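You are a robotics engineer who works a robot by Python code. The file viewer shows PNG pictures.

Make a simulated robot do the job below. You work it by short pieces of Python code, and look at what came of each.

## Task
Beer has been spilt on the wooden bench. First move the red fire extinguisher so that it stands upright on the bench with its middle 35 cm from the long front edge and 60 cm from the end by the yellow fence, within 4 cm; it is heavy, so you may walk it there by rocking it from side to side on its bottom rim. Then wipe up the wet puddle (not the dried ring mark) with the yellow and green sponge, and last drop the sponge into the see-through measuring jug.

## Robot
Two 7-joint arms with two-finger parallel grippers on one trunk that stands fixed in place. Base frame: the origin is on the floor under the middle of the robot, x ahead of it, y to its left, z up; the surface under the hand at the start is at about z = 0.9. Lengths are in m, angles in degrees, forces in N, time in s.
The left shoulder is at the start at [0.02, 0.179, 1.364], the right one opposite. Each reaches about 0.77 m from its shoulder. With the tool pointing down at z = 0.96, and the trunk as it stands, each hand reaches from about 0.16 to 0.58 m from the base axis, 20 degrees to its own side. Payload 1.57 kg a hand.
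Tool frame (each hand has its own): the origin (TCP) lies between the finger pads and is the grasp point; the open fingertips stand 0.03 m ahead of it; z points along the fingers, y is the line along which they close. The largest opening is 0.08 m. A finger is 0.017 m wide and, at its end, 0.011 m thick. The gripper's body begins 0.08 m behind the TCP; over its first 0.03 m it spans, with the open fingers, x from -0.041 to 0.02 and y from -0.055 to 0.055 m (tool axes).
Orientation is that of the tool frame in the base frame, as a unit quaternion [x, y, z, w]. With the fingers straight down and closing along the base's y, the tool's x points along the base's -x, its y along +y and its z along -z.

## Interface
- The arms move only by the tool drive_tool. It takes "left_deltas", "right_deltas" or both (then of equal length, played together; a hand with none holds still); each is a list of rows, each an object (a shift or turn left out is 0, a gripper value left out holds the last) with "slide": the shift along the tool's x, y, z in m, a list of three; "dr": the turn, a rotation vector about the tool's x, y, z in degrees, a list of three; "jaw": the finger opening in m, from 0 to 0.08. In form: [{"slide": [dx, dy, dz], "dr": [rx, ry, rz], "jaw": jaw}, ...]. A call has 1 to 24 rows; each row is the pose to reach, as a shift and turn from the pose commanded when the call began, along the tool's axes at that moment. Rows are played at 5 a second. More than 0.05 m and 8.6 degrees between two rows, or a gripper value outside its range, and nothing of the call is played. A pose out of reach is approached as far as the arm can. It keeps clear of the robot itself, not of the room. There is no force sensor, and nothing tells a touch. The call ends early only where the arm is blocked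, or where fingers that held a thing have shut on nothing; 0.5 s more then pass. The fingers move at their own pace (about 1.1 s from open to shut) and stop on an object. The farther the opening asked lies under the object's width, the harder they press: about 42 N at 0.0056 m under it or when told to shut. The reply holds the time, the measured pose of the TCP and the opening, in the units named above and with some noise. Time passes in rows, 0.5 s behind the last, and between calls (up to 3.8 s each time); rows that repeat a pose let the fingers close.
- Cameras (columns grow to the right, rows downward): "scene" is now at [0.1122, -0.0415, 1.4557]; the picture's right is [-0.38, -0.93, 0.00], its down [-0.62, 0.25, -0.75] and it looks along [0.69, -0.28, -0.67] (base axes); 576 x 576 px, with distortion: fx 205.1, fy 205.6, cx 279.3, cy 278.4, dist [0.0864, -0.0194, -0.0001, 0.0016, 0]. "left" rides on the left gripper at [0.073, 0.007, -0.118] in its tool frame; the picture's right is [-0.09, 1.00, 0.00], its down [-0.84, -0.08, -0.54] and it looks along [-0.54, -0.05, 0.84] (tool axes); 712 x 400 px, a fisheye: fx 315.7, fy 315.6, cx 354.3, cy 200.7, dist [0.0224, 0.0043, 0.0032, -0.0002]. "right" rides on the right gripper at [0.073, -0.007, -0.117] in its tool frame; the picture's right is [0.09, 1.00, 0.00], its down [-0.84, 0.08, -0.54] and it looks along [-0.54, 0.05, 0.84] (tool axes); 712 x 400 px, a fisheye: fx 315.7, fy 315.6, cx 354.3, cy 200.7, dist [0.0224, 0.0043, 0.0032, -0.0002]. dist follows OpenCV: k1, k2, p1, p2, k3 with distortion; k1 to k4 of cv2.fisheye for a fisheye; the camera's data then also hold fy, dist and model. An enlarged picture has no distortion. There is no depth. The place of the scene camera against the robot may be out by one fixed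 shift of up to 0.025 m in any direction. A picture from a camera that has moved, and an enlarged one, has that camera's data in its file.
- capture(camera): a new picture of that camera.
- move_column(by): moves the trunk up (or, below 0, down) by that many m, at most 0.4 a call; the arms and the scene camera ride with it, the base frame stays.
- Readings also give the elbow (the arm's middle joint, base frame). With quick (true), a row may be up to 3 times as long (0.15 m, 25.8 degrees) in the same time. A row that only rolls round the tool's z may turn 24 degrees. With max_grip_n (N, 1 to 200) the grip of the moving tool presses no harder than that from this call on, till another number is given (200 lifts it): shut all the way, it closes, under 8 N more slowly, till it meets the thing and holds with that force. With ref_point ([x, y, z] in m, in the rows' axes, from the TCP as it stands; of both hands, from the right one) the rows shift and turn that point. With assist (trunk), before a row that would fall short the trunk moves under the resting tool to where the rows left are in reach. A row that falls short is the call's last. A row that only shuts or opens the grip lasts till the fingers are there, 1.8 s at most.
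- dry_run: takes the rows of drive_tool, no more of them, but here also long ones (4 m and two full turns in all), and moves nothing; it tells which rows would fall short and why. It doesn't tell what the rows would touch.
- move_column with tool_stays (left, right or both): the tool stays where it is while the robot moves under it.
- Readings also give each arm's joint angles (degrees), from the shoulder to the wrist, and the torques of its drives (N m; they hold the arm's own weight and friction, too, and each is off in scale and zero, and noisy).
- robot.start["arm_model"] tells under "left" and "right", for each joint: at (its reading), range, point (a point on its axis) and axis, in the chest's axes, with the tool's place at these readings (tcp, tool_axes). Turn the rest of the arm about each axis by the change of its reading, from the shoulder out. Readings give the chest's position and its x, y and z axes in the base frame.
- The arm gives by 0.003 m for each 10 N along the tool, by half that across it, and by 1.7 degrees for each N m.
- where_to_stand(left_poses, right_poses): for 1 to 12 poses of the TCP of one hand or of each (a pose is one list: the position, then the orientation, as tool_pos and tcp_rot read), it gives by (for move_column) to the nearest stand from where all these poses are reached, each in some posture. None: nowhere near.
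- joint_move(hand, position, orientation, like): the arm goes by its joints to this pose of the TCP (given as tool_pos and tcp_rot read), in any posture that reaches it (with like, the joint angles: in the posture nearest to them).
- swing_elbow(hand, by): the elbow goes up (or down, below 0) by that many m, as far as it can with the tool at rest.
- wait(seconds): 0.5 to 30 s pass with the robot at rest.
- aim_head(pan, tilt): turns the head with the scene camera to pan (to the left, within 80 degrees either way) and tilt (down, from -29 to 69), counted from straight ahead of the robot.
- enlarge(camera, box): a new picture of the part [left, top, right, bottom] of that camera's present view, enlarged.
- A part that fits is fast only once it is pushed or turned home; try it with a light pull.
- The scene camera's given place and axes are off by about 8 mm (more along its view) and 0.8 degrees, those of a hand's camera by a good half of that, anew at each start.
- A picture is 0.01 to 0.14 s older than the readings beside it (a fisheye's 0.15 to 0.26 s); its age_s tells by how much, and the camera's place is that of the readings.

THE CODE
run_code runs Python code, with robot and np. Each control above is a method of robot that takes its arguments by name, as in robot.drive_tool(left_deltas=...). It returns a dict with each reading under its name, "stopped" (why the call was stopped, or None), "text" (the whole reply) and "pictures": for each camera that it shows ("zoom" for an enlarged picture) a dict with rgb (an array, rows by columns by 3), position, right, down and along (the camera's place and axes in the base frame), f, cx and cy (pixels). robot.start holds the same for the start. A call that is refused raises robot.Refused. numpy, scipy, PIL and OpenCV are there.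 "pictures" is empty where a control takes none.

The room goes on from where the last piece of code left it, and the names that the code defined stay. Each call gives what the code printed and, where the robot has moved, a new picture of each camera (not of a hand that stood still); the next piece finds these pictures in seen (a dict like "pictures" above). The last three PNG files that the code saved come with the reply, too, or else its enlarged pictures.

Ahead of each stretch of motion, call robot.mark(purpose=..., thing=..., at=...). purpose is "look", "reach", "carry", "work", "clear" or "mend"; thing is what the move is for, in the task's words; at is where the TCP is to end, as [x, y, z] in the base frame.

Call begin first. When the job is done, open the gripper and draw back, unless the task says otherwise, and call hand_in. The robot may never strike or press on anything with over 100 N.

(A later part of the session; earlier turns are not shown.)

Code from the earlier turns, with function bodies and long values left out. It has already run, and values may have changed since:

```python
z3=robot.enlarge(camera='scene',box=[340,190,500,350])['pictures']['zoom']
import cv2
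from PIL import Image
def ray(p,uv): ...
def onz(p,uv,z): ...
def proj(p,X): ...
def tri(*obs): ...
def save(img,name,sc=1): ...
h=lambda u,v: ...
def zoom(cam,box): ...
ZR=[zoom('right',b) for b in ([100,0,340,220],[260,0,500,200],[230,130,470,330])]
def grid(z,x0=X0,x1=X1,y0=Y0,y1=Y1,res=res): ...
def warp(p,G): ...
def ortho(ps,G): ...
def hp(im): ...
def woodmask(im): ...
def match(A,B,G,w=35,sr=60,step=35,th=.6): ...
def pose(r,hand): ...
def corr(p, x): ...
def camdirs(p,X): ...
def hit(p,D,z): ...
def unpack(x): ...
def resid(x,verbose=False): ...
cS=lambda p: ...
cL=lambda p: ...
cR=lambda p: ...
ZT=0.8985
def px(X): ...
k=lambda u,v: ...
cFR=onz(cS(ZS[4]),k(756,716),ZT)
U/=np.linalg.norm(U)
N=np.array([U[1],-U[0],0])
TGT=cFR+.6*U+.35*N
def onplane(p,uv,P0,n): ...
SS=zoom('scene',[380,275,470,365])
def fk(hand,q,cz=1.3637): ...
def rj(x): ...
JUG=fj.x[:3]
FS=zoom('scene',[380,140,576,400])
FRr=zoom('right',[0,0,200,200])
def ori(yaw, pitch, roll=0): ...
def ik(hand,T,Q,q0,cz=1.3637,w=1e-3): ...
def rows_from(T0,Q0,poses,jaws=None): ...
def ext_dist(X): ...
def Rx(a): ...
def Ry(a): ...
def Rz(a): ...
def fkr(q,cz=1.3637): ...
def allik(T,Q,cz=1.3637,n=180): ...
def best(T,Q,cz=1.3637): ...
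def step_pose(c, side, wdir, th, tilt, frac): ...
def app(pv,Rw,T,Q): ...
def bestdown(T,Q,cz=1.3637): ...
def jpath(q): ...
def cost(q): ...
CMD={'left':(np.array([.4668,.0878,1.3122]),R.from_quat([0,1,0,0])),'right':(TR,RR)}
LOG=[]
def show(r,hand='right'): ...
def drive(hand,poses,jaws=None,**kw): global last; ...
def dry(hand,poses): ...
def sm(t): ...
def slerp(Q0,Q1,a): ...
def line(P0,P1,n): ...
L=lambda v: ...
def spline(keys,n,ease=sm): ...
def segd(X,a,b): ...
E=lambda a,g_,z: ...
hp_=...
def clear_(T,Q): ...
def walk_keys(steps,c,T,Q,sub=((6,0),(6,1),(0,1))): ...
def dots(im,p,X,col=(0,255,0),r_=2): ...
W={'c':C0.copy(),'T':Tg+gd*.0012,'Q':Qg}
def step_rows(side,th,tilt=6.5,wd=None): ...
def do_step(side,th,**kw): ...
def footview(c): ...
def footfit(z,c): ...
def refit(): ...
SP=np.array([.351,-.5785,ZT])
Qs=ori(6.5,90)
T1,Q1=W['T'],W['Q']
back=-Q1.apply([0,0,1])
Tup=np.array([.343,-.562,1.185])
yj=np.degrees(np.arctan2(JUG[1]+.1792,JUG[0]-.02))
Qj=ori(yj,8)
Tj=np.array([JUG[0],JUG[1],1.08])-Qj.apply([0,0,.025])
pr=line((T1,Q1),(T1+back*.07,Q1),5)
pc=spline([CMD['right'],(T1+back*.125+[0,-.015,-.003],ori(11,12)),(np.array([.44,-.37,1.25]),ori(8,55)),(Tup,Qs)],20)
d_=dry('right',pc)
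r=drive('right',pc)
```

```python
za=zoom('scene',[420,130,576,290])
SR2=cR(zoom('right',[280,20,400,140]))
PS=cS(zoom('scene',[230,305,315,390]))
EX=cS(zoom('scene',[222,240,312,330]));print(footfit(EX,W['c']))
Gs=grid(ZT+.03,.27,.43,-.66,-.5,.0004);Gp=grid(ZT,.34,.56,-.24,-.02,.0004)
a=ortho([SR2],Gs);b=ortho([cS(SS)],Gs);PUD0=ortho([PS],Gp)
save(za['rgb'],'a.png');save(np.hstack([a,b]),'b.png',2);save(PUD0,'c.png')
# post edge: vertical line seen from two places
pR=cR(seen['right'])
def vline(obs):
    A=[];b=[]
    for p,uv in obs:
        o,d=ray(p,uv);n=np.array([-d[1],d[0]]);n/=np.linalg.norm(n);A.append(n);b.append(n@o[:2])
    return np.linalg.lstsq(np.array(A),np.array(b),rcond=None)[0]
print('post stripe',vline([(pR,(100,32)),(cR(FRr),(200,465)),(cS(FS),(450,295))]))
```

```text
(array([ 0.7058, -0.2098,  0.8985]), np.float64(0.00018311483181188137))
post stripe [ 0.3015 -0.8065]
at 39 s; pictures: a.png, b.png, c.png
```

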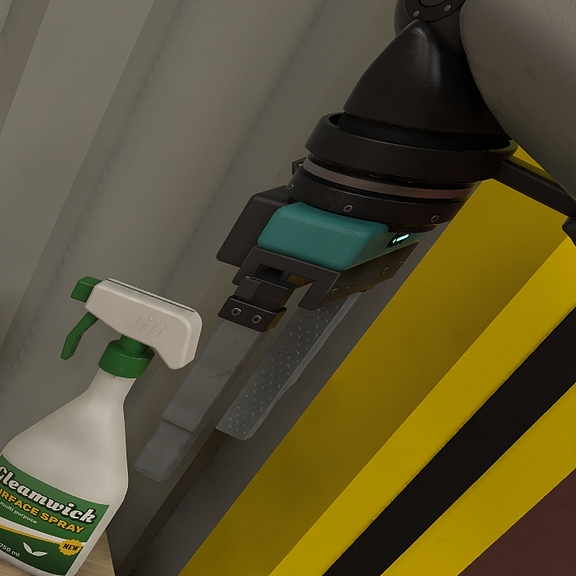

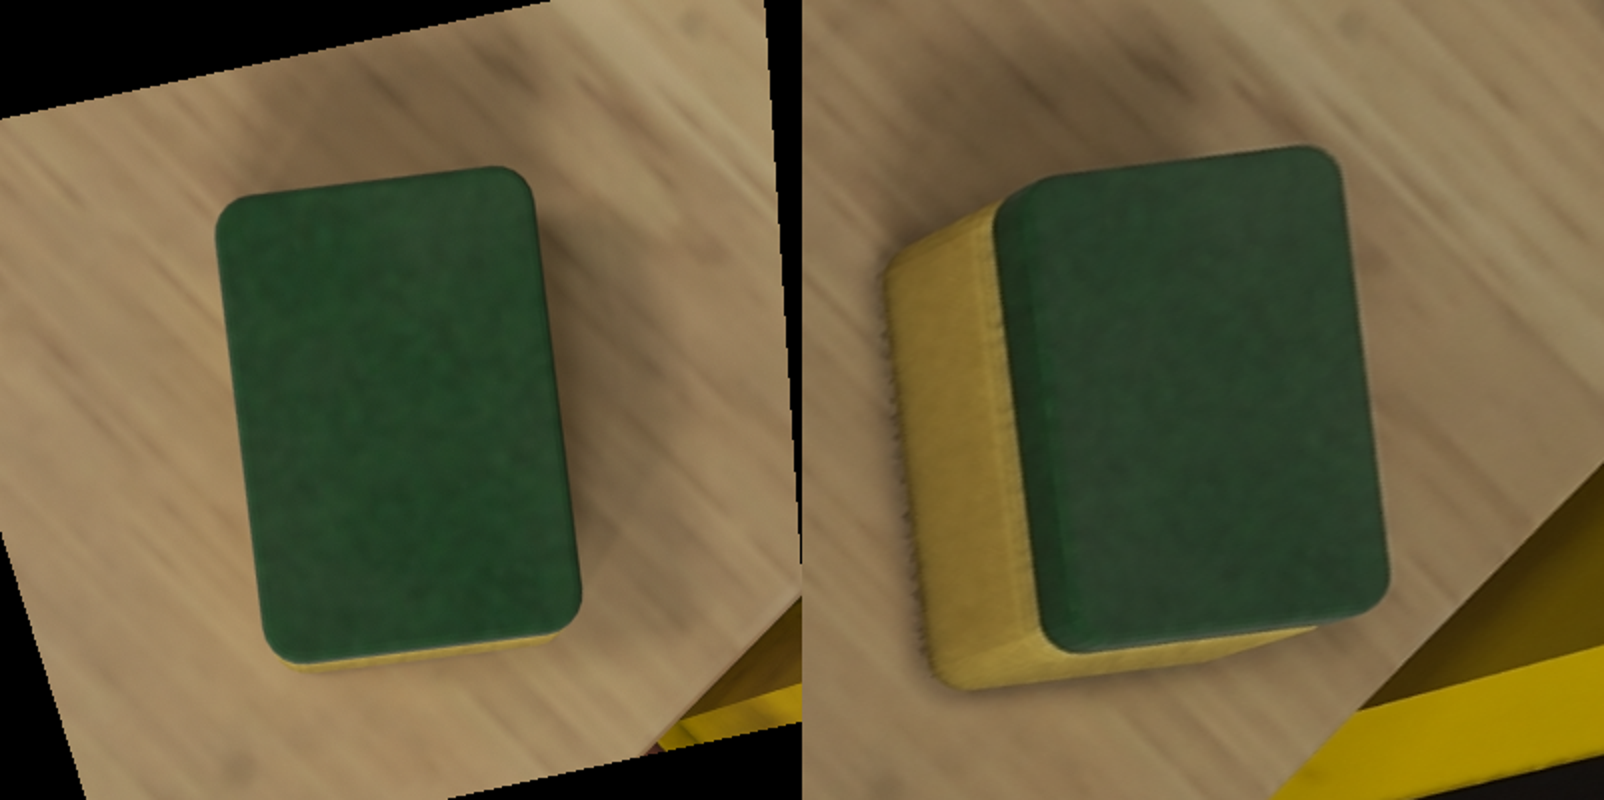

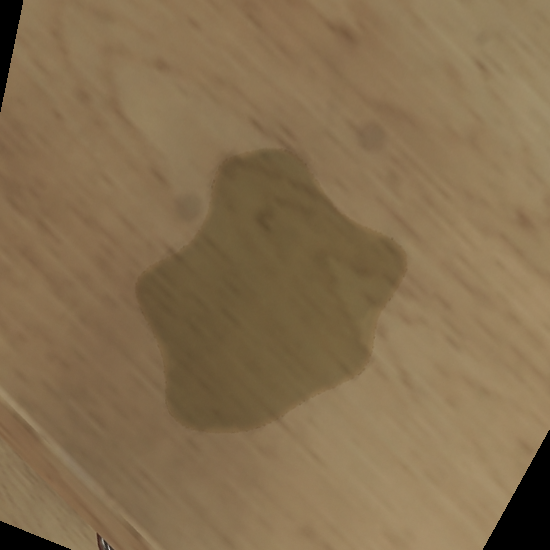

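```python
robot.mark(purpose='reach',thing='yellow and green sponge',at=[.348,-.58,.939])
r=robot.move_column(by=-0.155);last=r;CMD['right']=(CMD['right'][0]+[0,0,-.155],CMD['right'][1]);CMD['left']=(CMD['left'][0]+[0,0,-.155],CMD['left'][1]);show(r);print(r['text'])
p=cR(robot.capture(camera='right')['pictures']['right']);u,v=proj(p,[.348,-.58,.928])[0];print(u,v)
SR3=cR(zoom('right',[u-110,max(0,v-110),u+110,v+110]))
save(np.hstack([ortho([SR2],Gs),ortho([SR3],Gs)]),'b.png',2)
```

```text
t 41.1 stopped None pos [ 0.3427 -0.5623  1.03  ] err mm [-0.3 -0.3  0. ] deg [-0.1 -0.  -0.4] w 0.0798
   q [45.4, 72.1, -18.0, 65.5, 65.6, -109.8, -25.9] tau [6.52, 8.55, 4.65, 2.95, 0.08, 0.1, 0.04] elbow [0.1112, -0.4526, 1.1606] chest [-0.0011, -0.0001, 1.2104]
t: 41.1
left_tool_pos: [0.4192, 0.3504, 1.158]
left_tcp_rot: [0.0, 1.0, 0.0, 0.0]
left_gripper_width: 0.0802
left_joint angles: [112.1, 60.5, -90.7, 81.3, -81.7, 109.9, -157.8]
left_joint torques: [9.55, -2.81, 5.21, -0.64, 0.09, -0.08, 0.02]
left_elbow: [0.177, 0.4194, 1.2738]
right_tool_pos: [0.3427, -0.5623, 1.03]
right_tcp_rot: [-0.06, 0.998, 0.001, 0.0]
right_gripper_width: 0.0798
right_joint angles: [45.4, 72.1, -18.0, 65.5, 65.6, -109.8, -25.9]
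right_joint torques: [6.52, 8.55, 4.65, 2.95, 0.08, 0.1, 0.04]
right_elbow: [0.1112, -0.4526, 1.1606]
trunk travel left (down, up): [-0.262, 0.308]
chest position: [-0.0011, -0.0001, 1.2104]
chest axes: [[1.0, 0.0, 0.0001], [0.0, 1.0, 0.0], [-0.0001, 0.0, 1.0]]
head pan, tilt: [-22.1, 41.7]
327.59413022913606 124.81443932797347
at 41 s; pictures: scene, right, left, b.png
```

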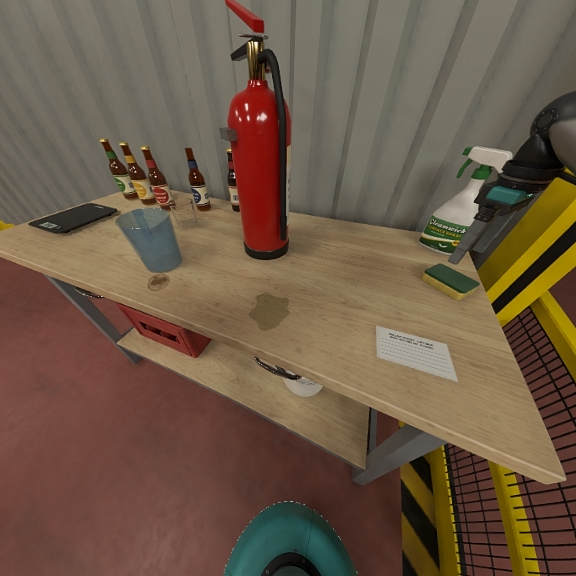

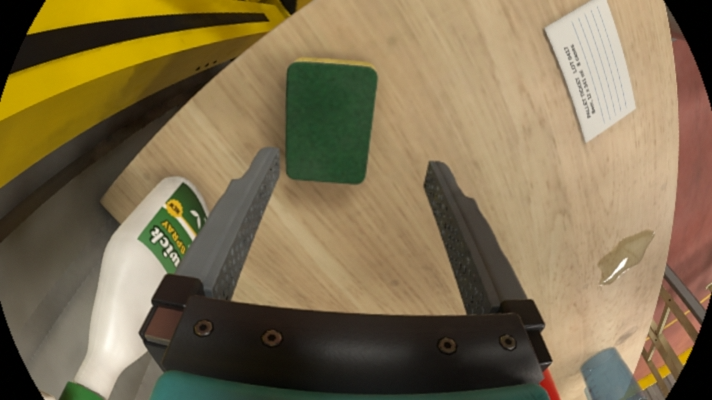

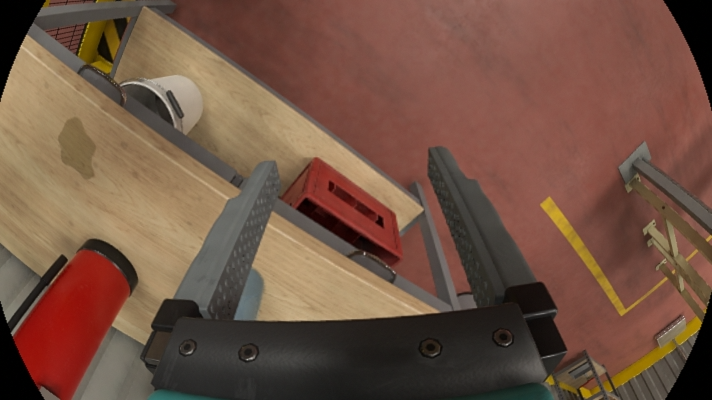

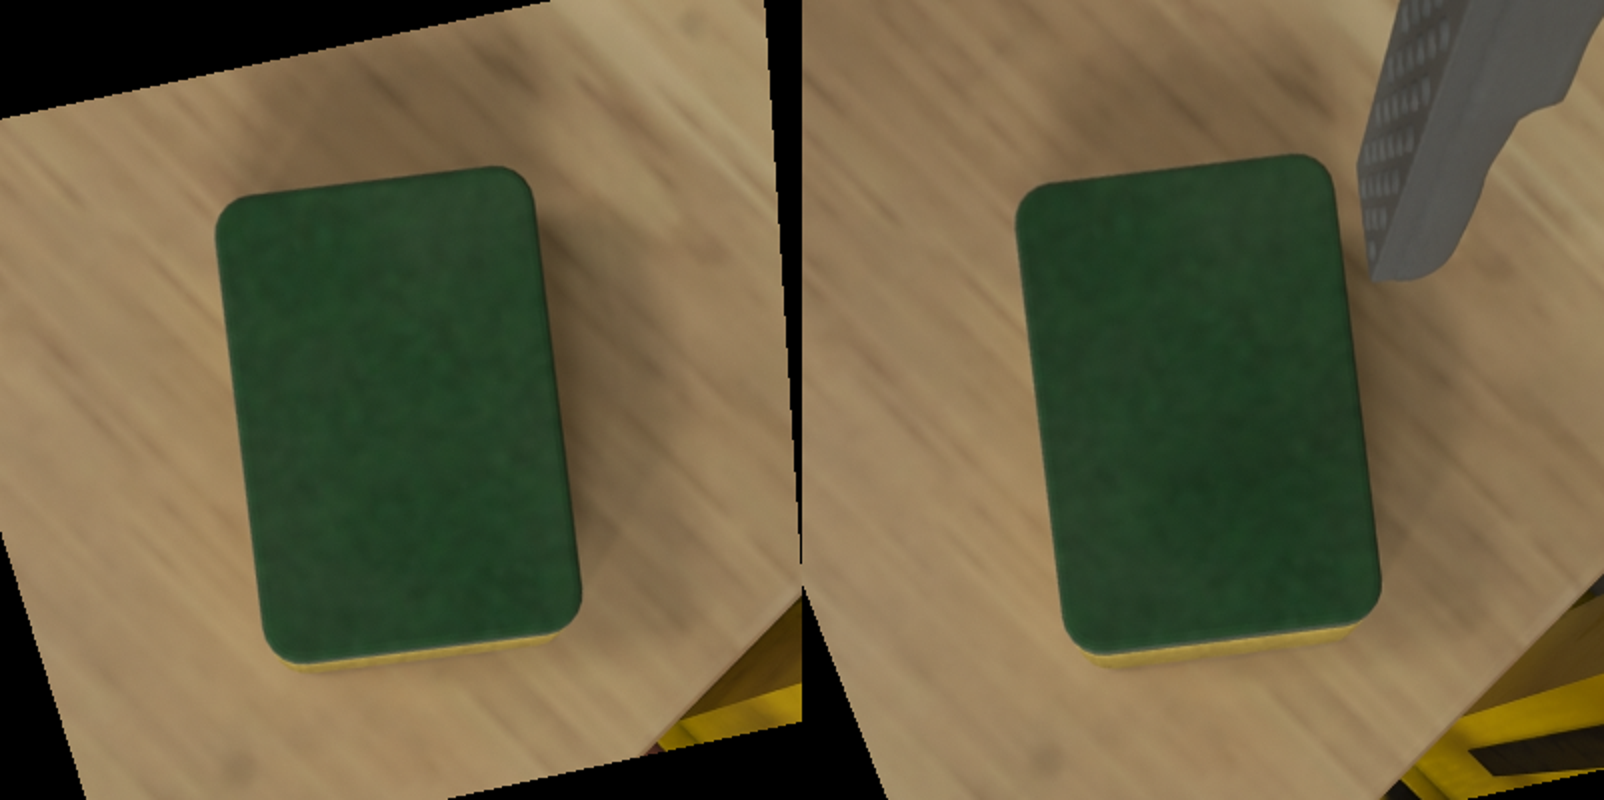

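```python
Ts=np.array([.350,-.5792,.9385]);Qs=ori(6.5,90)
ps=spline([CMD['right'],(Ts+[-.001,.0015,.045],Qs),(Ts+[0,0,.02],Qs),(Ts,Qs)],9)
print(np.array([p_[0] for p_ in ps]))
d_=dry('right',ps);assert 'fall short' not in d_,d_
robot.mark(purpose='reach',thing='yellow and green sponge',at=L(Ts))
r=drive('right',ps+[(Ts,Qs)],[None]*9+[0.0],max_grip_n=20)
p=cS(robot.capture(camera='scene')['pictures']['scene']);u,v=proj(p,Ts)[0];z=zoom('scene',[u-50,v-50,u+50,v+50])
```

```text
[[ 0.3435 -0.5633  1.027 ]
 [ 0.3447 -0.5667  1.019 ]
 [ 0.3464 -0.5713  1.0073]
 [ 0.3481 -0.5757  0.9932]
 [ 0.3494 -0.5784  0.9779]
 [ 0.3499 -0.5791  0.963 ]
 [ 0.35   -0.5792  0.9504]
 [ 0.35   -0.5792  0.9417]
 [ 0.35   -0.5792  0.9385]]
t 47.3 stopped None pos [ 0.3506 -0.5786  0.9398] err mm [0.6 0.6 1.3] deg [-0.2 -0.   0.2] w 0.0293
   q [38.2, 67.2, -19.0, 55.7, 63.4, -96.6, -31.1] tau [7.3, 8.92, 3.96, 3.29, -0.04, -0.04, -0.06] elbow [0.1168, -0.4454, 1.1305] chest [-0.001, -0.0, 1.2103]
at 47 s; pictures: scene, right, 106_zoom.png
```

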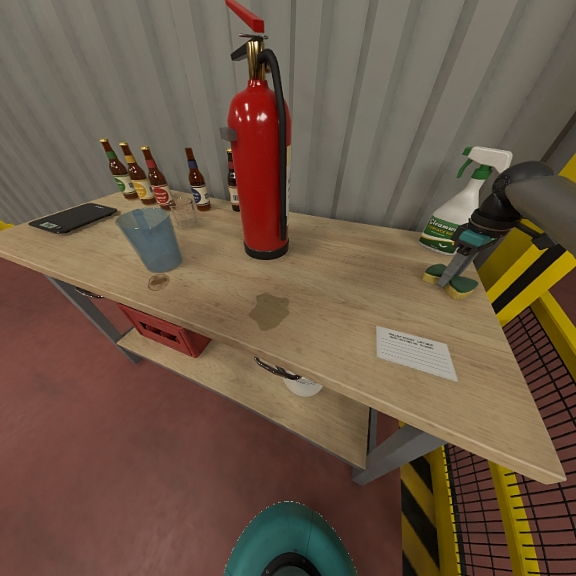

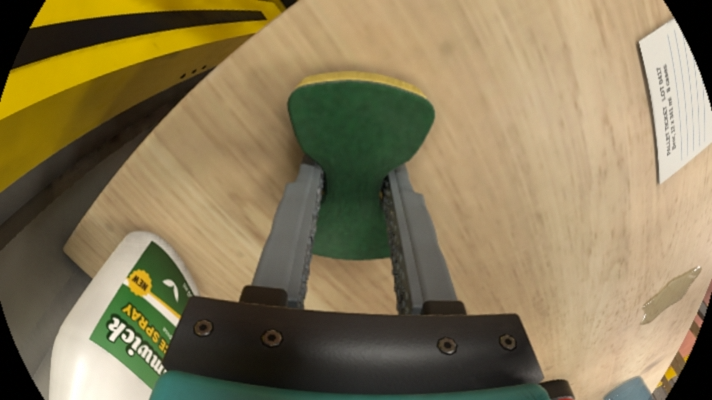

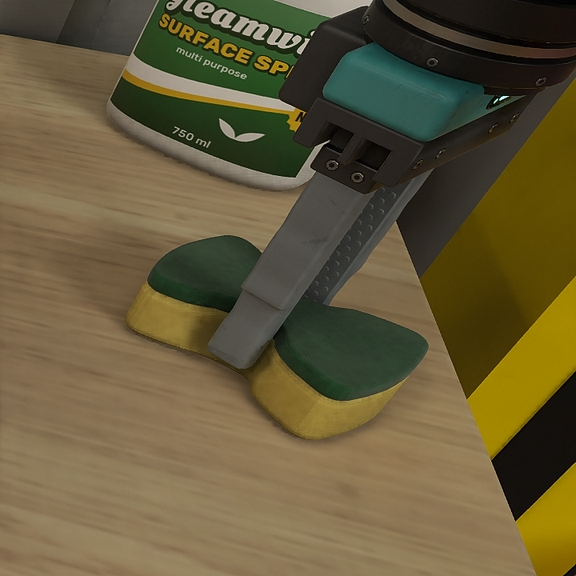

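```python
def B(u,n,z=ZT): X=cFR+u*U+n*N;return np.array([X[0],X[1],z])
us=np.arange(.65,.30,-.0005);ns=np.arange(.30,-.03,-.0005)
GB=cFR+ns[:,None,None]*N+us[None,:,None]*U;GB[...,2]=ZT
def benchmap(ps):
    im=ortho(ps,GB)
    for u in np.arange(.35,.65,.05):
        x=int(round((.65-u)/.0005));cv2.line(im,(x,0),(x,12),(255,255,255),1);cv2.putText(im,'%.2f'%u,(x-16,26),0,.4,(255,255,255))
    for n in np.arange(0,.3,.05):
        y=int(round((.3-n)/.0005));cv2.line(im,(0,y),(12,y),(255,255,255),1);cv2.putText(im,'%.2f'%n,(14,y+4),0,.4,(255,255,255))
    return im
PB0=cS(zoom('scene',[205,240,345,380]));M0=benchmap([PB0]);save(M0,'a.png',1.3)
Qw=ori(45,90);ZW=.9355
pcarry=spline([CMD['right'],(Ts+[0,.012,.035],ori(8,90)),(np.array([.37,-.36,1.01]),ori(25,90)),(B(.46,.05,.975),ori(43,90)),(B(.485,.045,ZW),Qw)],22)
print(np.array([p_[0] for p_ in pcarry]))
print(dry('right',pcarry[1::2]+[(B(u,n,ZW),Qw) for u,n in((.485,.18),(.43,.18),(.43,.045))]+[(B(.45,.1,1.0),Qw),(np.array([.6,0,1.12]),ori(30,45)),(Tj+[0,0,.04],Qj),(Tj,Qj)]))
```

```text
[[ 0.35   -0.5782  0.9421]
 [ 0.3499 -0.5751  0.9525]
 [ 0.3499 -0.5697  0.9679]
 [ 0.3504 -0.5603  0.985 ]
 [ 0.3517 -0.5449  0.9999]
 [ 0.3541 -0.5227  1.0105]
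 [ 0.3574 -0.4932  1.0156]
 [ 0.3614 -0.457   1.0159]
 [ 0.3655 -0.4152  1.0131]
 [ 0.3693 -0.37    1.0103]
 [ 0.372  -0.3237  1.0106]
 [ 0.374  -0.2782  1.0135]
 [ 0.3758 -0.2354  1.0165]
 [ 0.3781 -0.1967  1.0173]
 [ 0.3813 -0.1632  1.0142]
 [ 0.3856 -0.1356  1.0064]
 [ 0.391  -0.114   0.9941]
 [ 0.3971 -0.0982  0.9786]
 [ 0.4031 -0.0874  0.962 ]
 [ 0.4081 -0.0801  0.948 ]
 [ 0.4113 -0.0757  0.9387]
 [ 0.4124 -0.0742  0.9355]]
every row is in reach
at 47 s; pictures: scene, a.png
```

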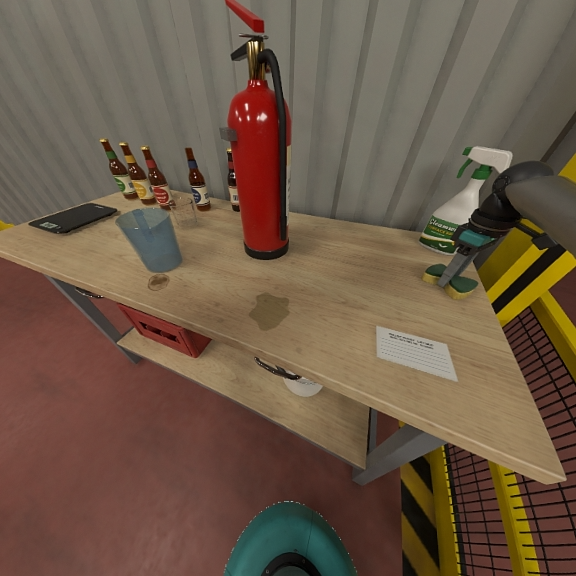

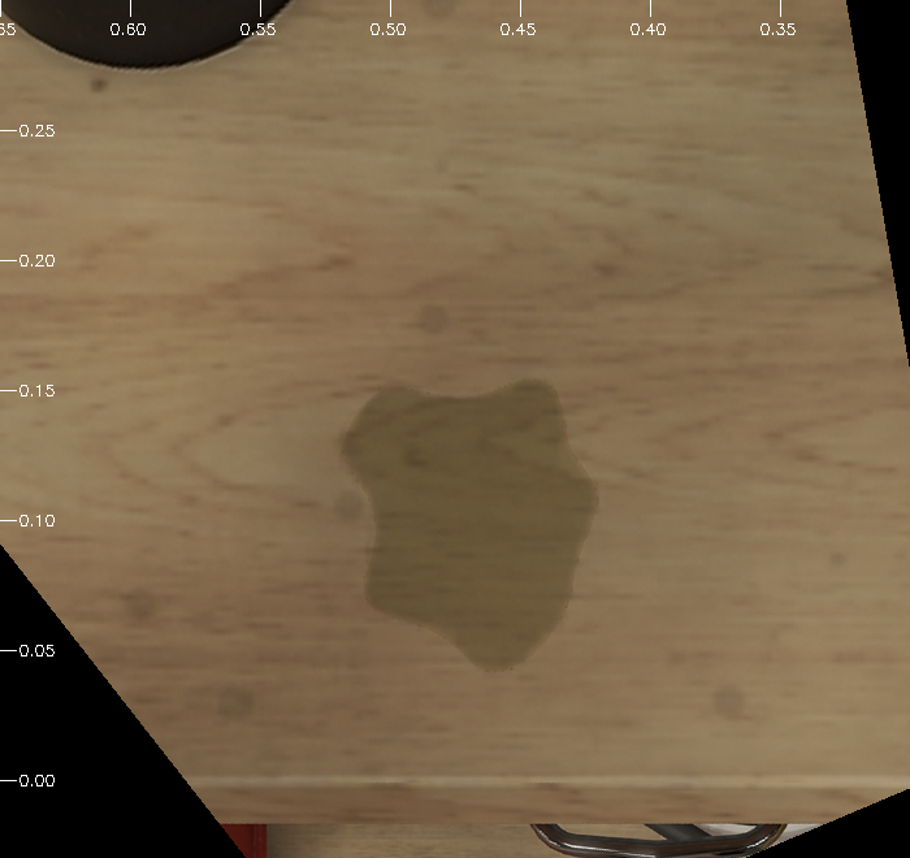

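```python
pcarry=spline([CMD['right'],(Ts+[0,.012,.035],ori(8,90)),(np.array([.362,-.36,1.01]),ori(26,90)),(B(.437,.044,.972),ori(44,90)),(B(.456,.04,ZW),Qw)],21)
d_=dry('right',pcarry);assert 'fall short' not in d_,d_
robot.mark(purpose='carry',thing='yellow and green sponge',at=L(pcarry[-1][0]))
r=drive('right',pcarry,[.039]+[None]*20)
save(r['pictures']['right']['rgb'],'b.png') if 'right' in r['pictures'] else None
assert r['stopped'] is None
def ramp(n,k=2.5):
    v=np.minimum(1,np.minimum(np.arange(1,n+1),np.arange(n,0,-1))/k);return np.cumsum(v)/v.sum()
pw=[(B(.456,.04+.13*a,ZW),Qw) for a in ramp(18)]
robot.mark(purpose='work',thing='wet puddle',at=L(pw[-1][0]))
r=drive('right',pw)
def look():
    zs=cS(zoom('scene',[205,240,345,380]));zl=cL(zoom('left',[20,70,160,220]))
    save(np.hstack([benchmap([zs]),benchmap([zl])]),'a.png');save(zs['rgb'],'c.png');return zs,zl
zs,zl=look()
```

```text
t 52.1 stopped None pos [ 0.389  -0.0909  0.9361] err mm [0.5 0.4 0.6] deg [0.1 0.1 0.1] w 0.04
   q [69.4, 35.7, -76.1, 105.6, 74.4, -96.0, 22.2] tau [9.95, -0.18, 4.66, 1.97, -0.03, 0.42, -0.04] elbow [0.2597, -0.3268, 1.1258] chest [-0.0002, -0.0006, 1.2093]
t 56.2 stopped None pos [ 0.4801 -0.1823  0.9368] err mm [-0.6  0.6  1.3] deg [-0.1 -0.   0.1] w 0.0404
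   q [72.3, 37.6, -73.7, 80.2, 75.5, -92.6, -4.8] tau [11.45, 1.14, 4.95, 1.5, -0.43, 0.07, -0.09] elbow [0.2576, -0.3347, 1.1372] chest [-0.0003, -0.0003, 1.2093]
at 56 s; pictures: scene, right, a.png, c.png
```

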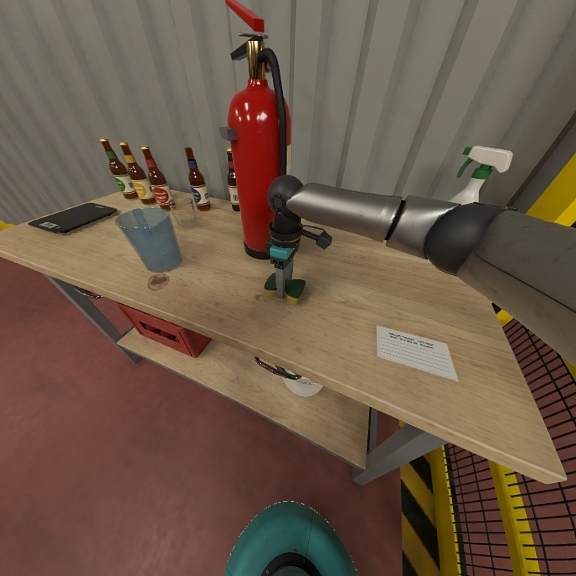

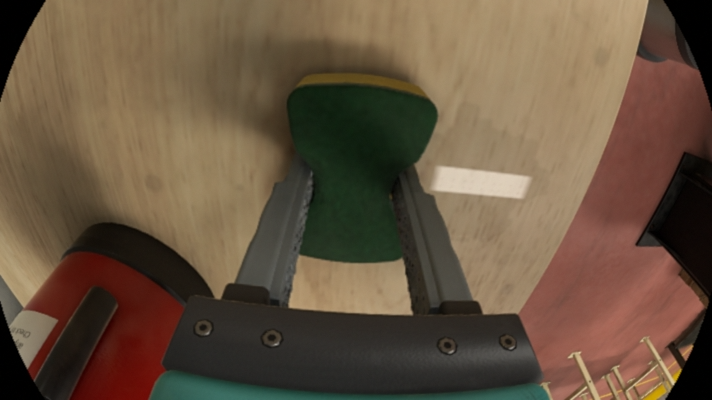

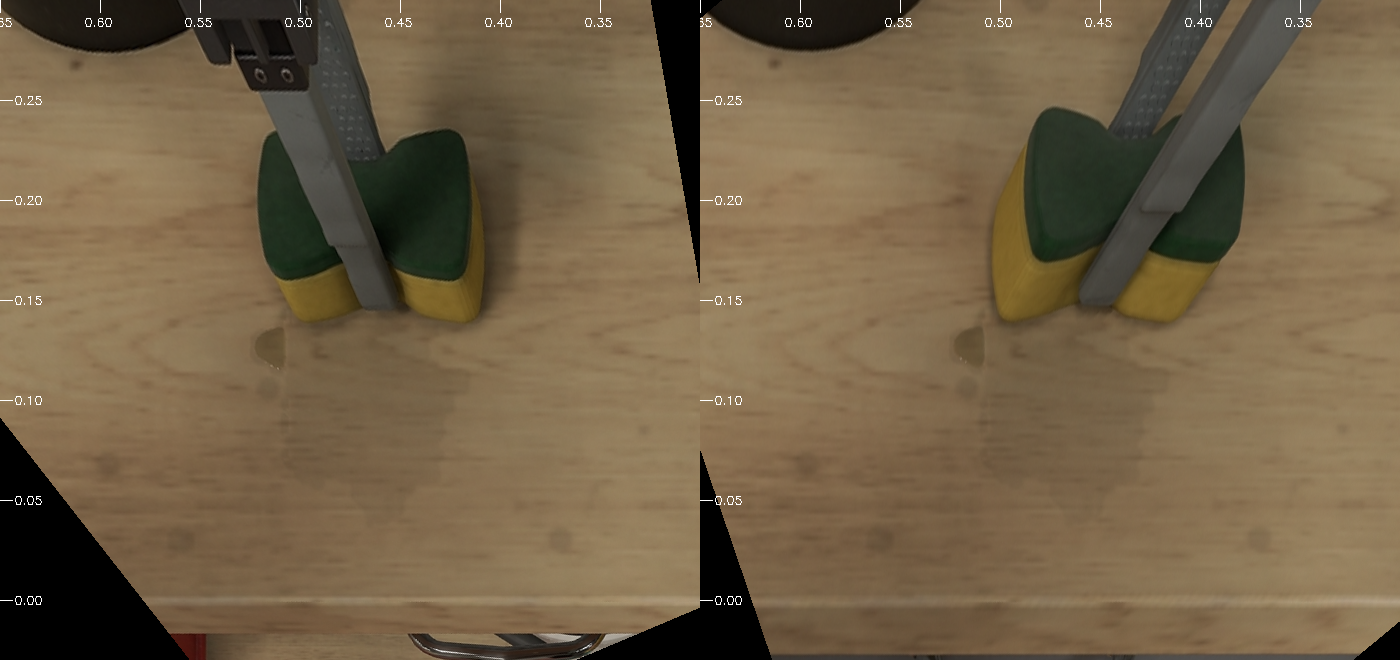

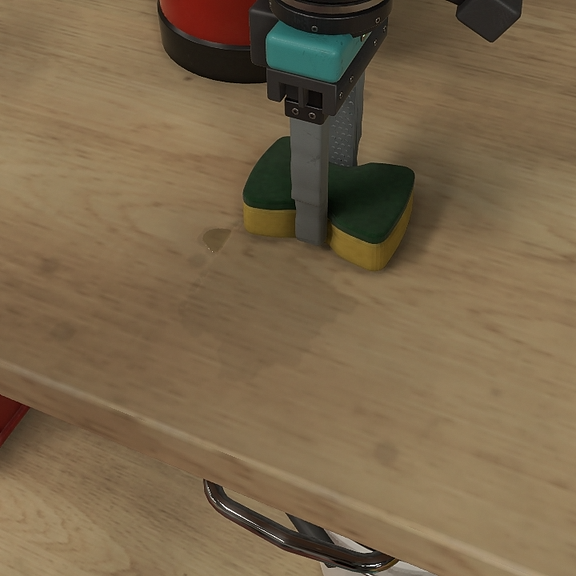

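```python
ZW=.9345
def polyrows(pts,n):
    P=np.array([CMD['right'][0]]+[B(u,v,ZW) for u,v in pts]);t=np.r_[0,np.cumsum(np.linalg.norm(np.diff(P,axis=0),axis=1))];t/=t[-1]
    return [(np.array([np.interp(a,t,P[:,k]) for k in range(3)]),Qw) for a in ramp(n)]
pw=polyrows([(.472,.168),(.483,.158),(.487,.14),(.484,.10),(.474,.04)],21)
robot.mark(purpose='work',thing='wet puddle',at=L(pw[-1][0]))
r=drive('right',pw);zs,zl=look()
```

```text
t 60.7 stopped None pos [ 0.4033 -0.0794  0.9367] err mm [ 2.2 -0.9  2.2] deg [ 0.3 -0.   0.2] w 0.0404
   q [69.6, 32.4, -75.7, 101.2, 73.5, -96.1, 21.0] tau [9.32, -0.84, 4.73, 2.86, 0.57, 0.09, -0.02] elbow [0.2653, -0.3131, 1.1238] chest [0.0001, -0.0006, 1.2098]
at 61 s; pictures: scene, right, a.png, c.png
```

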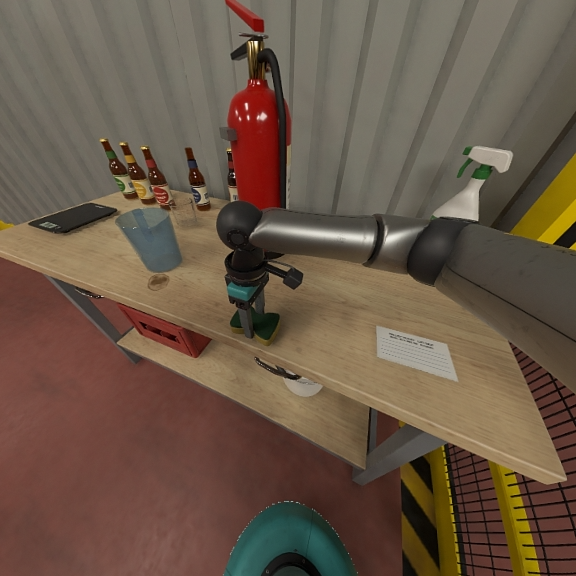

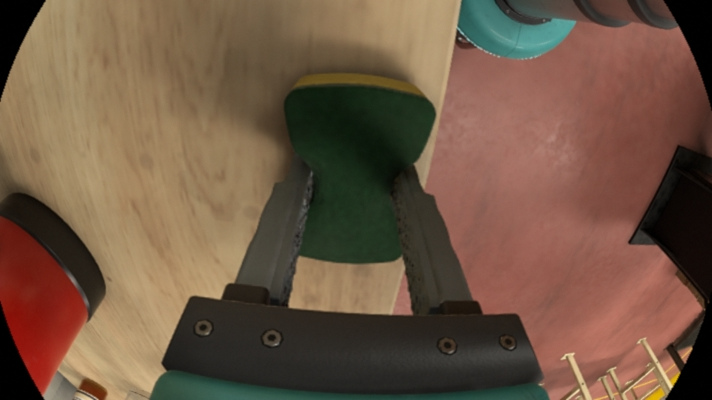

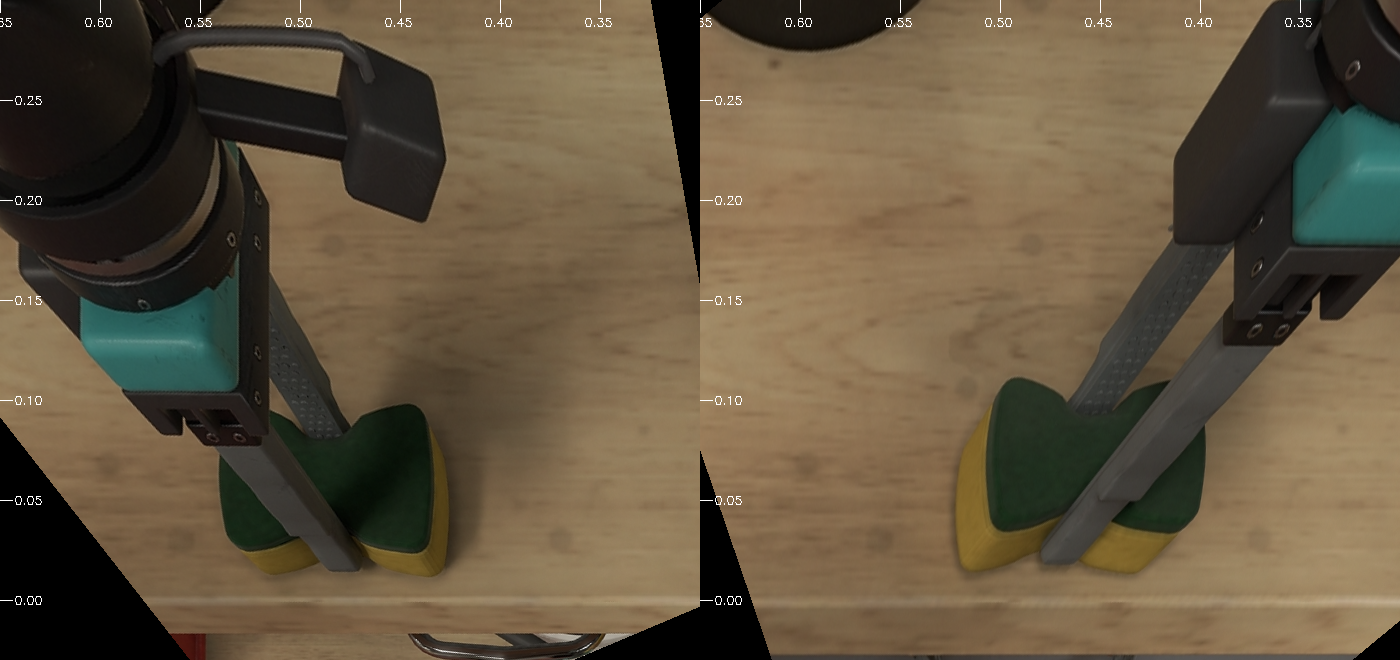

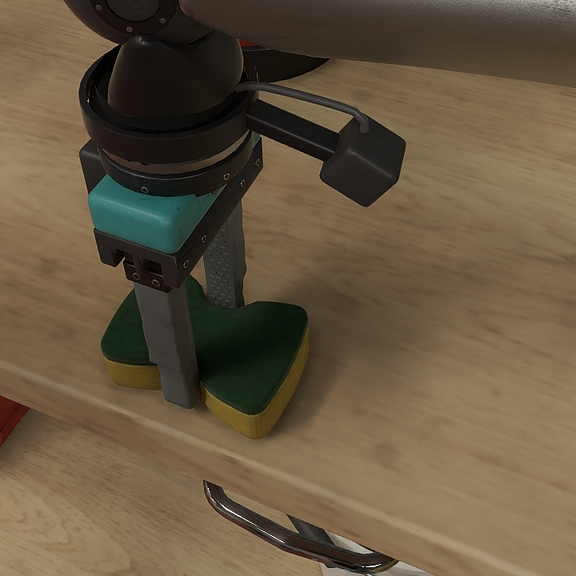

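```python
pw=polyrows([(.461,.06),(.457,.08),(.458,.105),(.48,.125),(.482,.145),(.478,.185)],22)
robot.mark(purpose='work',thing='wet puddle',at=L(pw[-1][0]))
r=drive('right',pw);zs,zl=look()
zr=cR(zoom('right',[400,60,640,300]));save(zr['rgb'],'b.png')
```

```text
t 65.4 stopped None pos [ 0.5062 -0.1761  0.9365] err mm [-0.7  1.7  2. ] deg [-0.3  0.  -0.1] w 0.0405
   q [73.9, 32.2, -74.2, 70.0, 75.2, -91.8, -9.4] tau [12.46, 1.12, 4.43, 1.8, -0.54, 0.15, -0.06] elbow [0.2718, -0.31, 1.1478] chest [-0.0002, -0.0007, 1.2101]
at 65 s; pictures: scene, right, a.png, c.png, b.png
```

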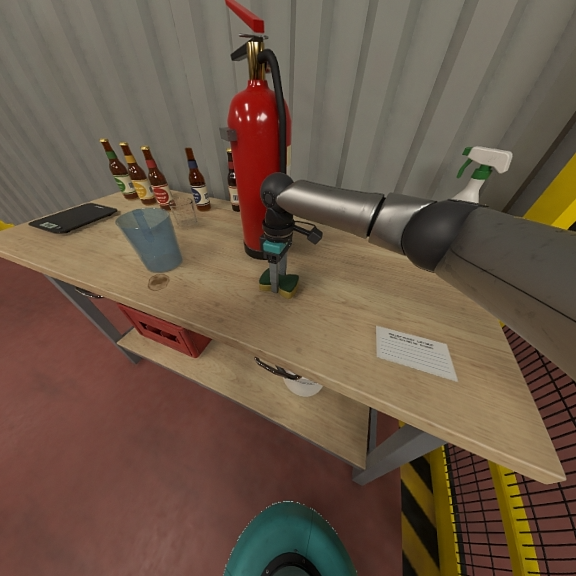

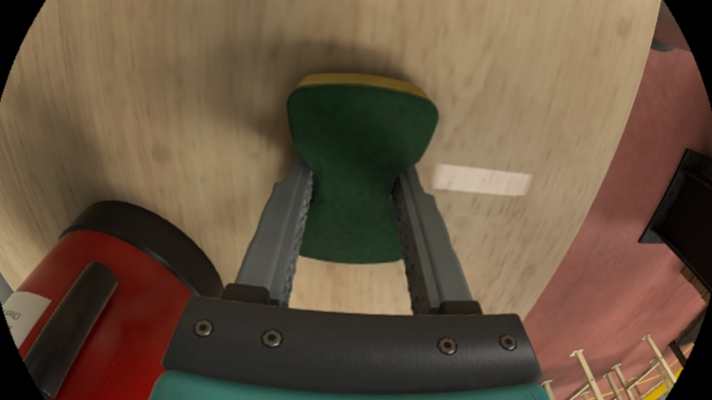

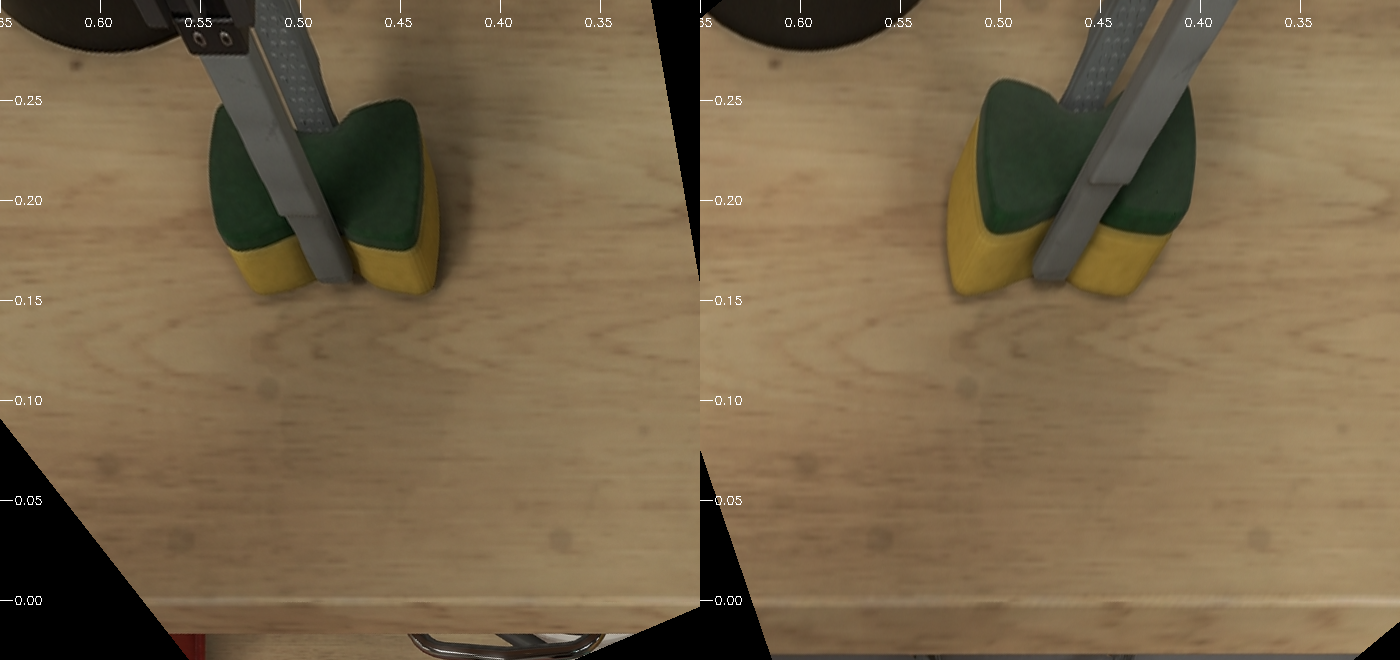

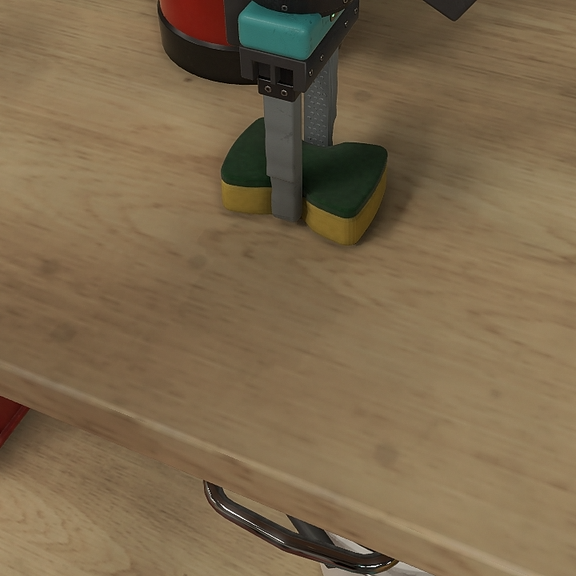

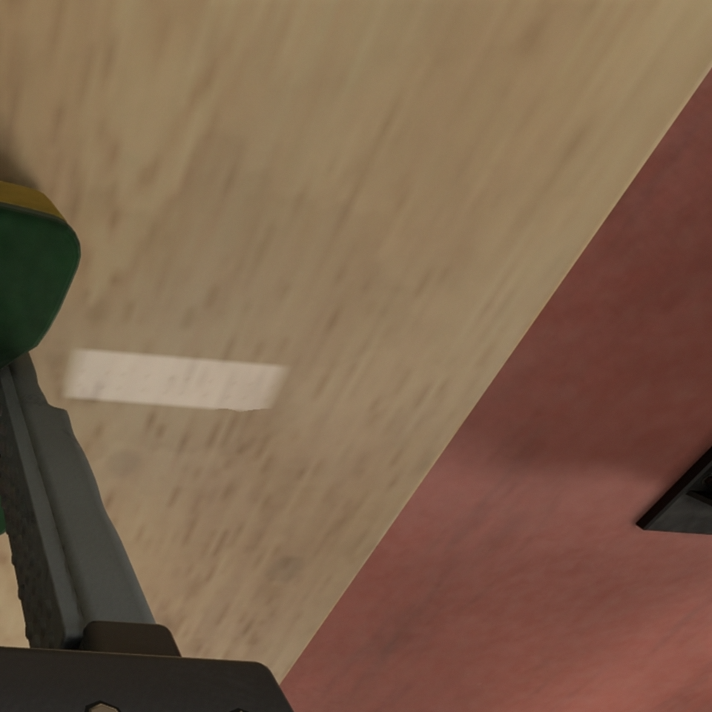

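```python
import glob
fs=sorted(glob.glob('pics/*'));print(fs[-32:])
def ratio(z):
    a=ortho([z],GB).astype('f4');b=ortho([PB0],GB).astype('f4')
    rt=cv2.GaussianBlur(a,(0,0),4)/(cv2.GaussianBlur(b,(0,0),4)+1e-3);return rt/np.median(rt[420:560,560:660],axis=(0,1))
def reg(u0,u1,n0,n1): return (slice(int((.3-n1)/.0005),int((.3-n0)/.0005)),slice(int((.65-u1)/.0005),int((.65-u0)/.0005)))
rt=ratio(zs);print('now/puddle',np.median(rt[reg(.44,.49,.075,.125)],axis=(0,1)))
for r_ in LOG[-3::2]:
    im=r_['pictures']['right']['rgb'].astype('f4') if 'right' in r_['pictures'] else None
    if im is not None: print(im[176:186,460:510].mean((0,1)),im[148:158,460:510].mean((0,1)),im[40:70,520:580].mean((0,1)))
save(np.clip((rt-1)*600+128,0,255).astype('u1'),'a.png')
```

```text
['pics/114_zoom.json', 'pics/114_zoom.png', 'pics/115_zoom.json', 'pics/115_zoom.png', 'pics/116_left.json', 'pics/116_left.png', 'pics/116_right.json', 'pics/116_right.png', 'pics/116_scene.json', 'pics/116_scene.png', 'pics/118_zoom.json', 'pics/118_zoom.png', 'pics/119_zoom.json', 'pics/119_zoom.png', 'pics/120_left.json', 'pics/120_left.png', 'pics/120_right.json', 'pics/120_right.png', 'pics/120_scene.json', 'pics/120_scene.png', 'pics/122_zoom.json', 'pics/122_zoom.png', 'pics/123_zoom.json', 'pics/123_zoom.png', 'pics/124_zoom.json', 'pics/124_zoom.png', 'pics/125_left.json', 'pics/125_left.png', 'pics/125_right.json', 'pics/125_right.png', 'pics/125_scene.json', 'pics/125_scene.png']
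now/puddle [1.1739 1.1794 1.32  ]
at 65 s; pictures: a.png
```

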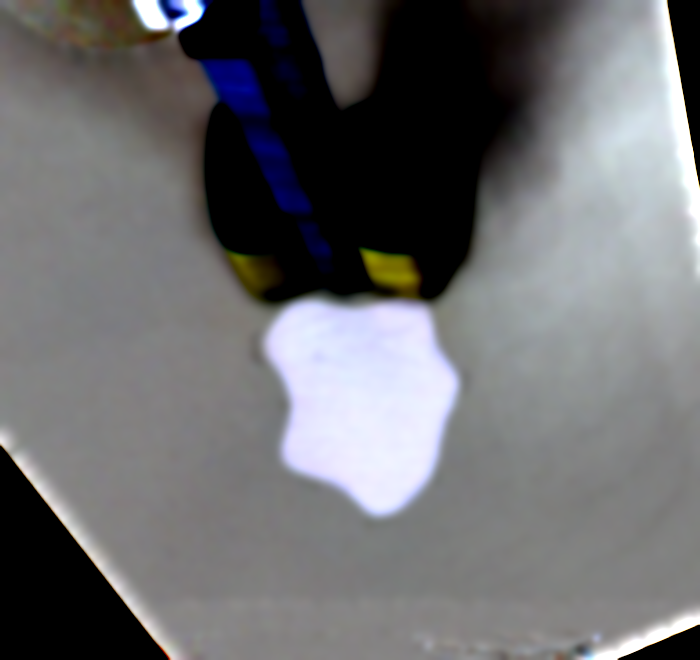

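```python
ld=lambda n:np.array(Image.open('pics/'+n).convert('RGB'))
z1_=dict(zs);z1_['rgb']=ld('114_zoom.png')
print('after 1 / puddle',np.median(ratio(z1_)[reg(.44,.49,.075,.125)],axis=(0,1)))
for n in ('116_right.png','125_right.png'):
    im=ld(n).astype('f4');print(n,im[176:186,460:510].mean((0,1)),im[148:158,460:510].mean((0,1)),im[40:70,520:580].mean((0,1)))
def enh(z):
    a=ortho([z],GB).astype('f4')[250:620,150:600];m=np.median(a[100:],axis=(0,1));return np.clip((a-m)*5+128,0,255).astype('u1')
save(np.hstack([enh(z1_),enh(zs)]),'a.png',1.5)
```

```text
after 1 / puddle [1.136  1.1407 1.2749]
116_right.png [218.514 203.524 183.176] [152.148 132.162 103.332] [164.9467 141.0567 106.2689]
125_right.png [200.896 182.272 159.98 ] [157.544 137.02  107.904] [164.5867 141.0039 106.0667]
at 65 s; pictures: a.png
```

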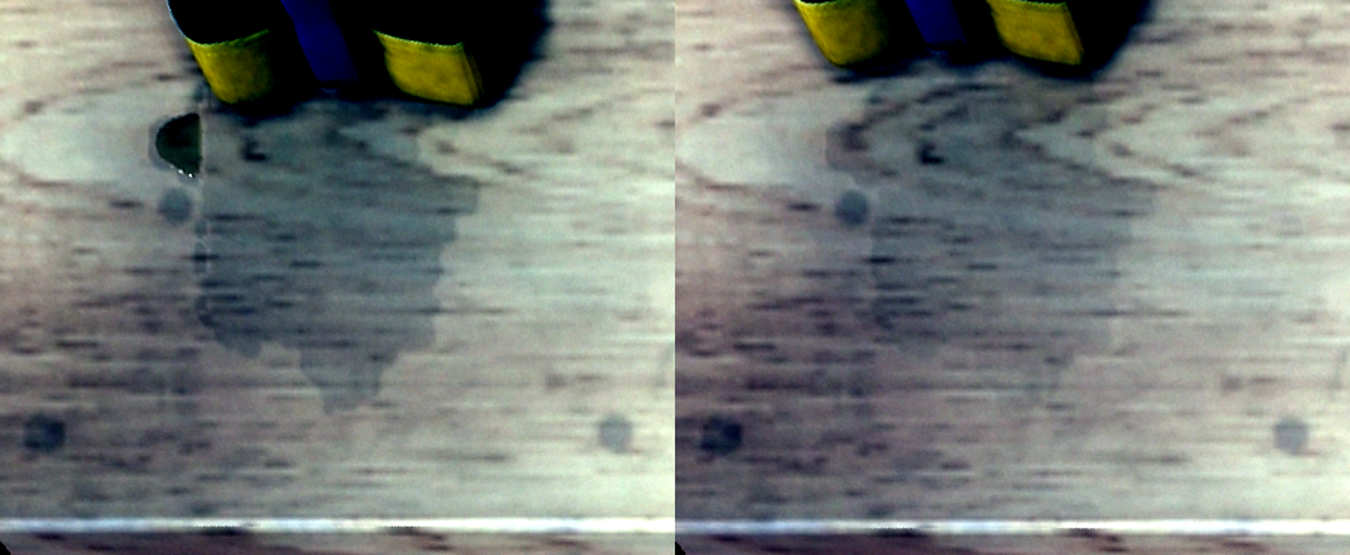

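```python
pw=polyrows([(.472,.15),(.467,.11),(.468,.055)],22)
Qj=ori(yj,8);Tj=np.array([JUG[0],JUG[1],1.076])-Qj.apply([0,0,.026]);Th=Tj+[0,0,.05]
pj=spline([pw[-1],(pw[-1][0]+[.006,.004,.035],ori(44,88)),(np.array([.545,.012,1.085]),ori(32,45)),(Th+[-.075,-.035,.003],ori(yj+2,18)),(Th,Qj)],24)
cor=np.array([[x,y,z] for x in(-.048,.048) for y in(-.032,.032) for z in(.011,.042)])
for T,Q in pj:
    X=T+Q.apply(cor);Hh=T+Q.apply(hp_)
    print(T,'low',X[:,2].min().round(3),'jug',np.linalg.norm(X[:,:2]-JUG[:2],axis=1).min().round(3),'ext',(np.linalg.norm(Hh[:,:2]-W['c'][:2],axis=1).min()-.095).round(3),'hand low',Hh[:,2].min().round(3))
d_=dry('right',[pw[-1]]+pj[1::2]+[(Tj,Qj)]);print(d_);assert 'fall short' not in d_
for T,Q in pj:
    X=T+Q.apply(cor);assert all((np.linalg.norm(X[:,:2]-JUG[:2],axis=1)>.1)|(X[:,2]>1.062))
robot.mark(purpose='work',thing='wet puddle',at=L(pw[-1][0]))
r=drive('right',pw)
robot.mark(purpose='carry',thing='yellow and green sponge',at=L(Tj))
r=drive('right',pj);zs,zl=look()
p=cS(robot.capture(camera='scene')['pictures']['scene']);u,v=proj(p,JUG)[0];zj=cS(zoom('scene',[u-65,v-65,u+65,v+65]));im=zj['rgb'].copy()
rim=[JUG+.0593*np.array([np.cos(a),np.sin(a),0]) for a in np.linspace(0,2*np.pi,36)]
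dots(im,zj,rim);save(im,'c.png')
p=cR(robot.capture(camera='right')['pictures']['right']);im=p['rgb'].copy();dots(im,p,rim,r_=1);save(im,'b.png',1.5)
```

```text
[ 0.408  -0.0931  0.9374] low 0.895 jug 0.33 ext 0.162 hand low 0.907
[ 0.4092 -0.0923  0.9458] low 0.903 jug 0.329 ext 0.161 hand low 0.916
[ 0.4114 -0.0909  0.9588] low 0.916 jug 0.326 ext 0.16 hand low 0.929
[ 0.4149 -0.0883  0.975 ] low 0.931 jug 0.321 ext 0.158 hand low 0.945
[ 0.4207 -0.084   0.9923] low 0.947 jug 0.313 ext 0.156 hand low 0.962
[ 0.429  -0.0773  1.0093] low 0.962 jug 0.301 ext 0.153 hand low 0.978
[ 0.4403 -0.0682  1.0248] low 0.975 jug 0.285 ext 0.149 hand low 0.994
[ 0.4545 -0.0567  1.0383] low 0.985 jug 0.265 ext 0.144 hand low 1.007
[ 0.4713 -0.0431  1.0497] low 0.994 jug 0.241 ext 0.14 hand low 1.019
[ 0.49   -0.0283  1.0595] low 1.0 jug 0.216 ext 0.134 hand low 1.029
[ 0.51   -0.013   1.0683] low 1.007 jug 0.19 ext 0.13 hand low 1.038
[0.5302 0.0018 1.0774] low 1.014 jug 0.166 ext 0.128 hand low 1.049
[0.5497 0.0151 1.0878] low 1.024 jug 0.144 ext 0.128 hand low 1.061
[0.5681 0.0264 1.0998] low 1.036 jug 0.125 ext 0.128 hand low 1.075
[0.5859 0.0364 1.1116] low 1.049 jug 0.108 ext 0.128 hand low 1.089
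[0.604  0.0456 1.1219] low 1.06 jug 0.092 ext 0.129 hand low 1.087
[0.6225 0.0545 1.1292] low 1.069 jug 0.076 ext 0.129 hand low 1.084
[0.6415 0.0635 1.1331] low 1.075 jug 0.058 ext 0.128 hand low 1.079
[0.6602 0.0723 1.134 ] low 1.077 jug 0.043 ext 0.129 hand low 1.074
[0.6775 0.0803 1.1333] low 1.077 jug 0.033 ext 0.13 hand low 1.068
[0.692  0.0871 1.132 ] low 1.077 jug 0.031 ext 0.132 hand low 1.063
[0.7031 0.0922 1.1307] low 1.077 jug 0.032 ext 0.133 hand low 1.059
[0.7101 0.0955 1.1299] low 1.076 jug 0.032 ext 0.133 hand low 1.056
[0.7125 0.0966 1.1296] low 1.076 jug 0.033 ext 0.134 hand low 1.056
every row is in reach
t 70.3 stopped None pos [ 0.4074 -0.0935  0.9355] err mm [-0.2 -0.2  1. ] deg [ 0.1 -0.1  0.1] w 0.0404
   q [70.0, 34.4, -76.1, 100.6, 74.1, -95.2, 18.6] tau [9.29, 0.41, 4.98, 3.12, 0.48, 0.01, -0.01] elbow [0.2633, -0.3197, 1.1287] chest [0.0001, -0.0009, 1.2101]
t 75.4 stopped None pos [0.7122 0.0965 1.1299] err mm [-0.3 -0.1  0.3] deg [-0.2  0.2 -0.1] w 0.0404
   q [73.2, -3.0, -60.7, 44.9, 6.1, -25.0, 50.5] tau [14.99, -1.6, 3.91, 4.27, -0.17, 0.55, -0.06] elbow [0.3001, -0.1368, 1.137] chest [-0.0011, 0.0011, 1.2087]
at 75 s; pictures: scene, right, a.png, c.png, b.png
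```

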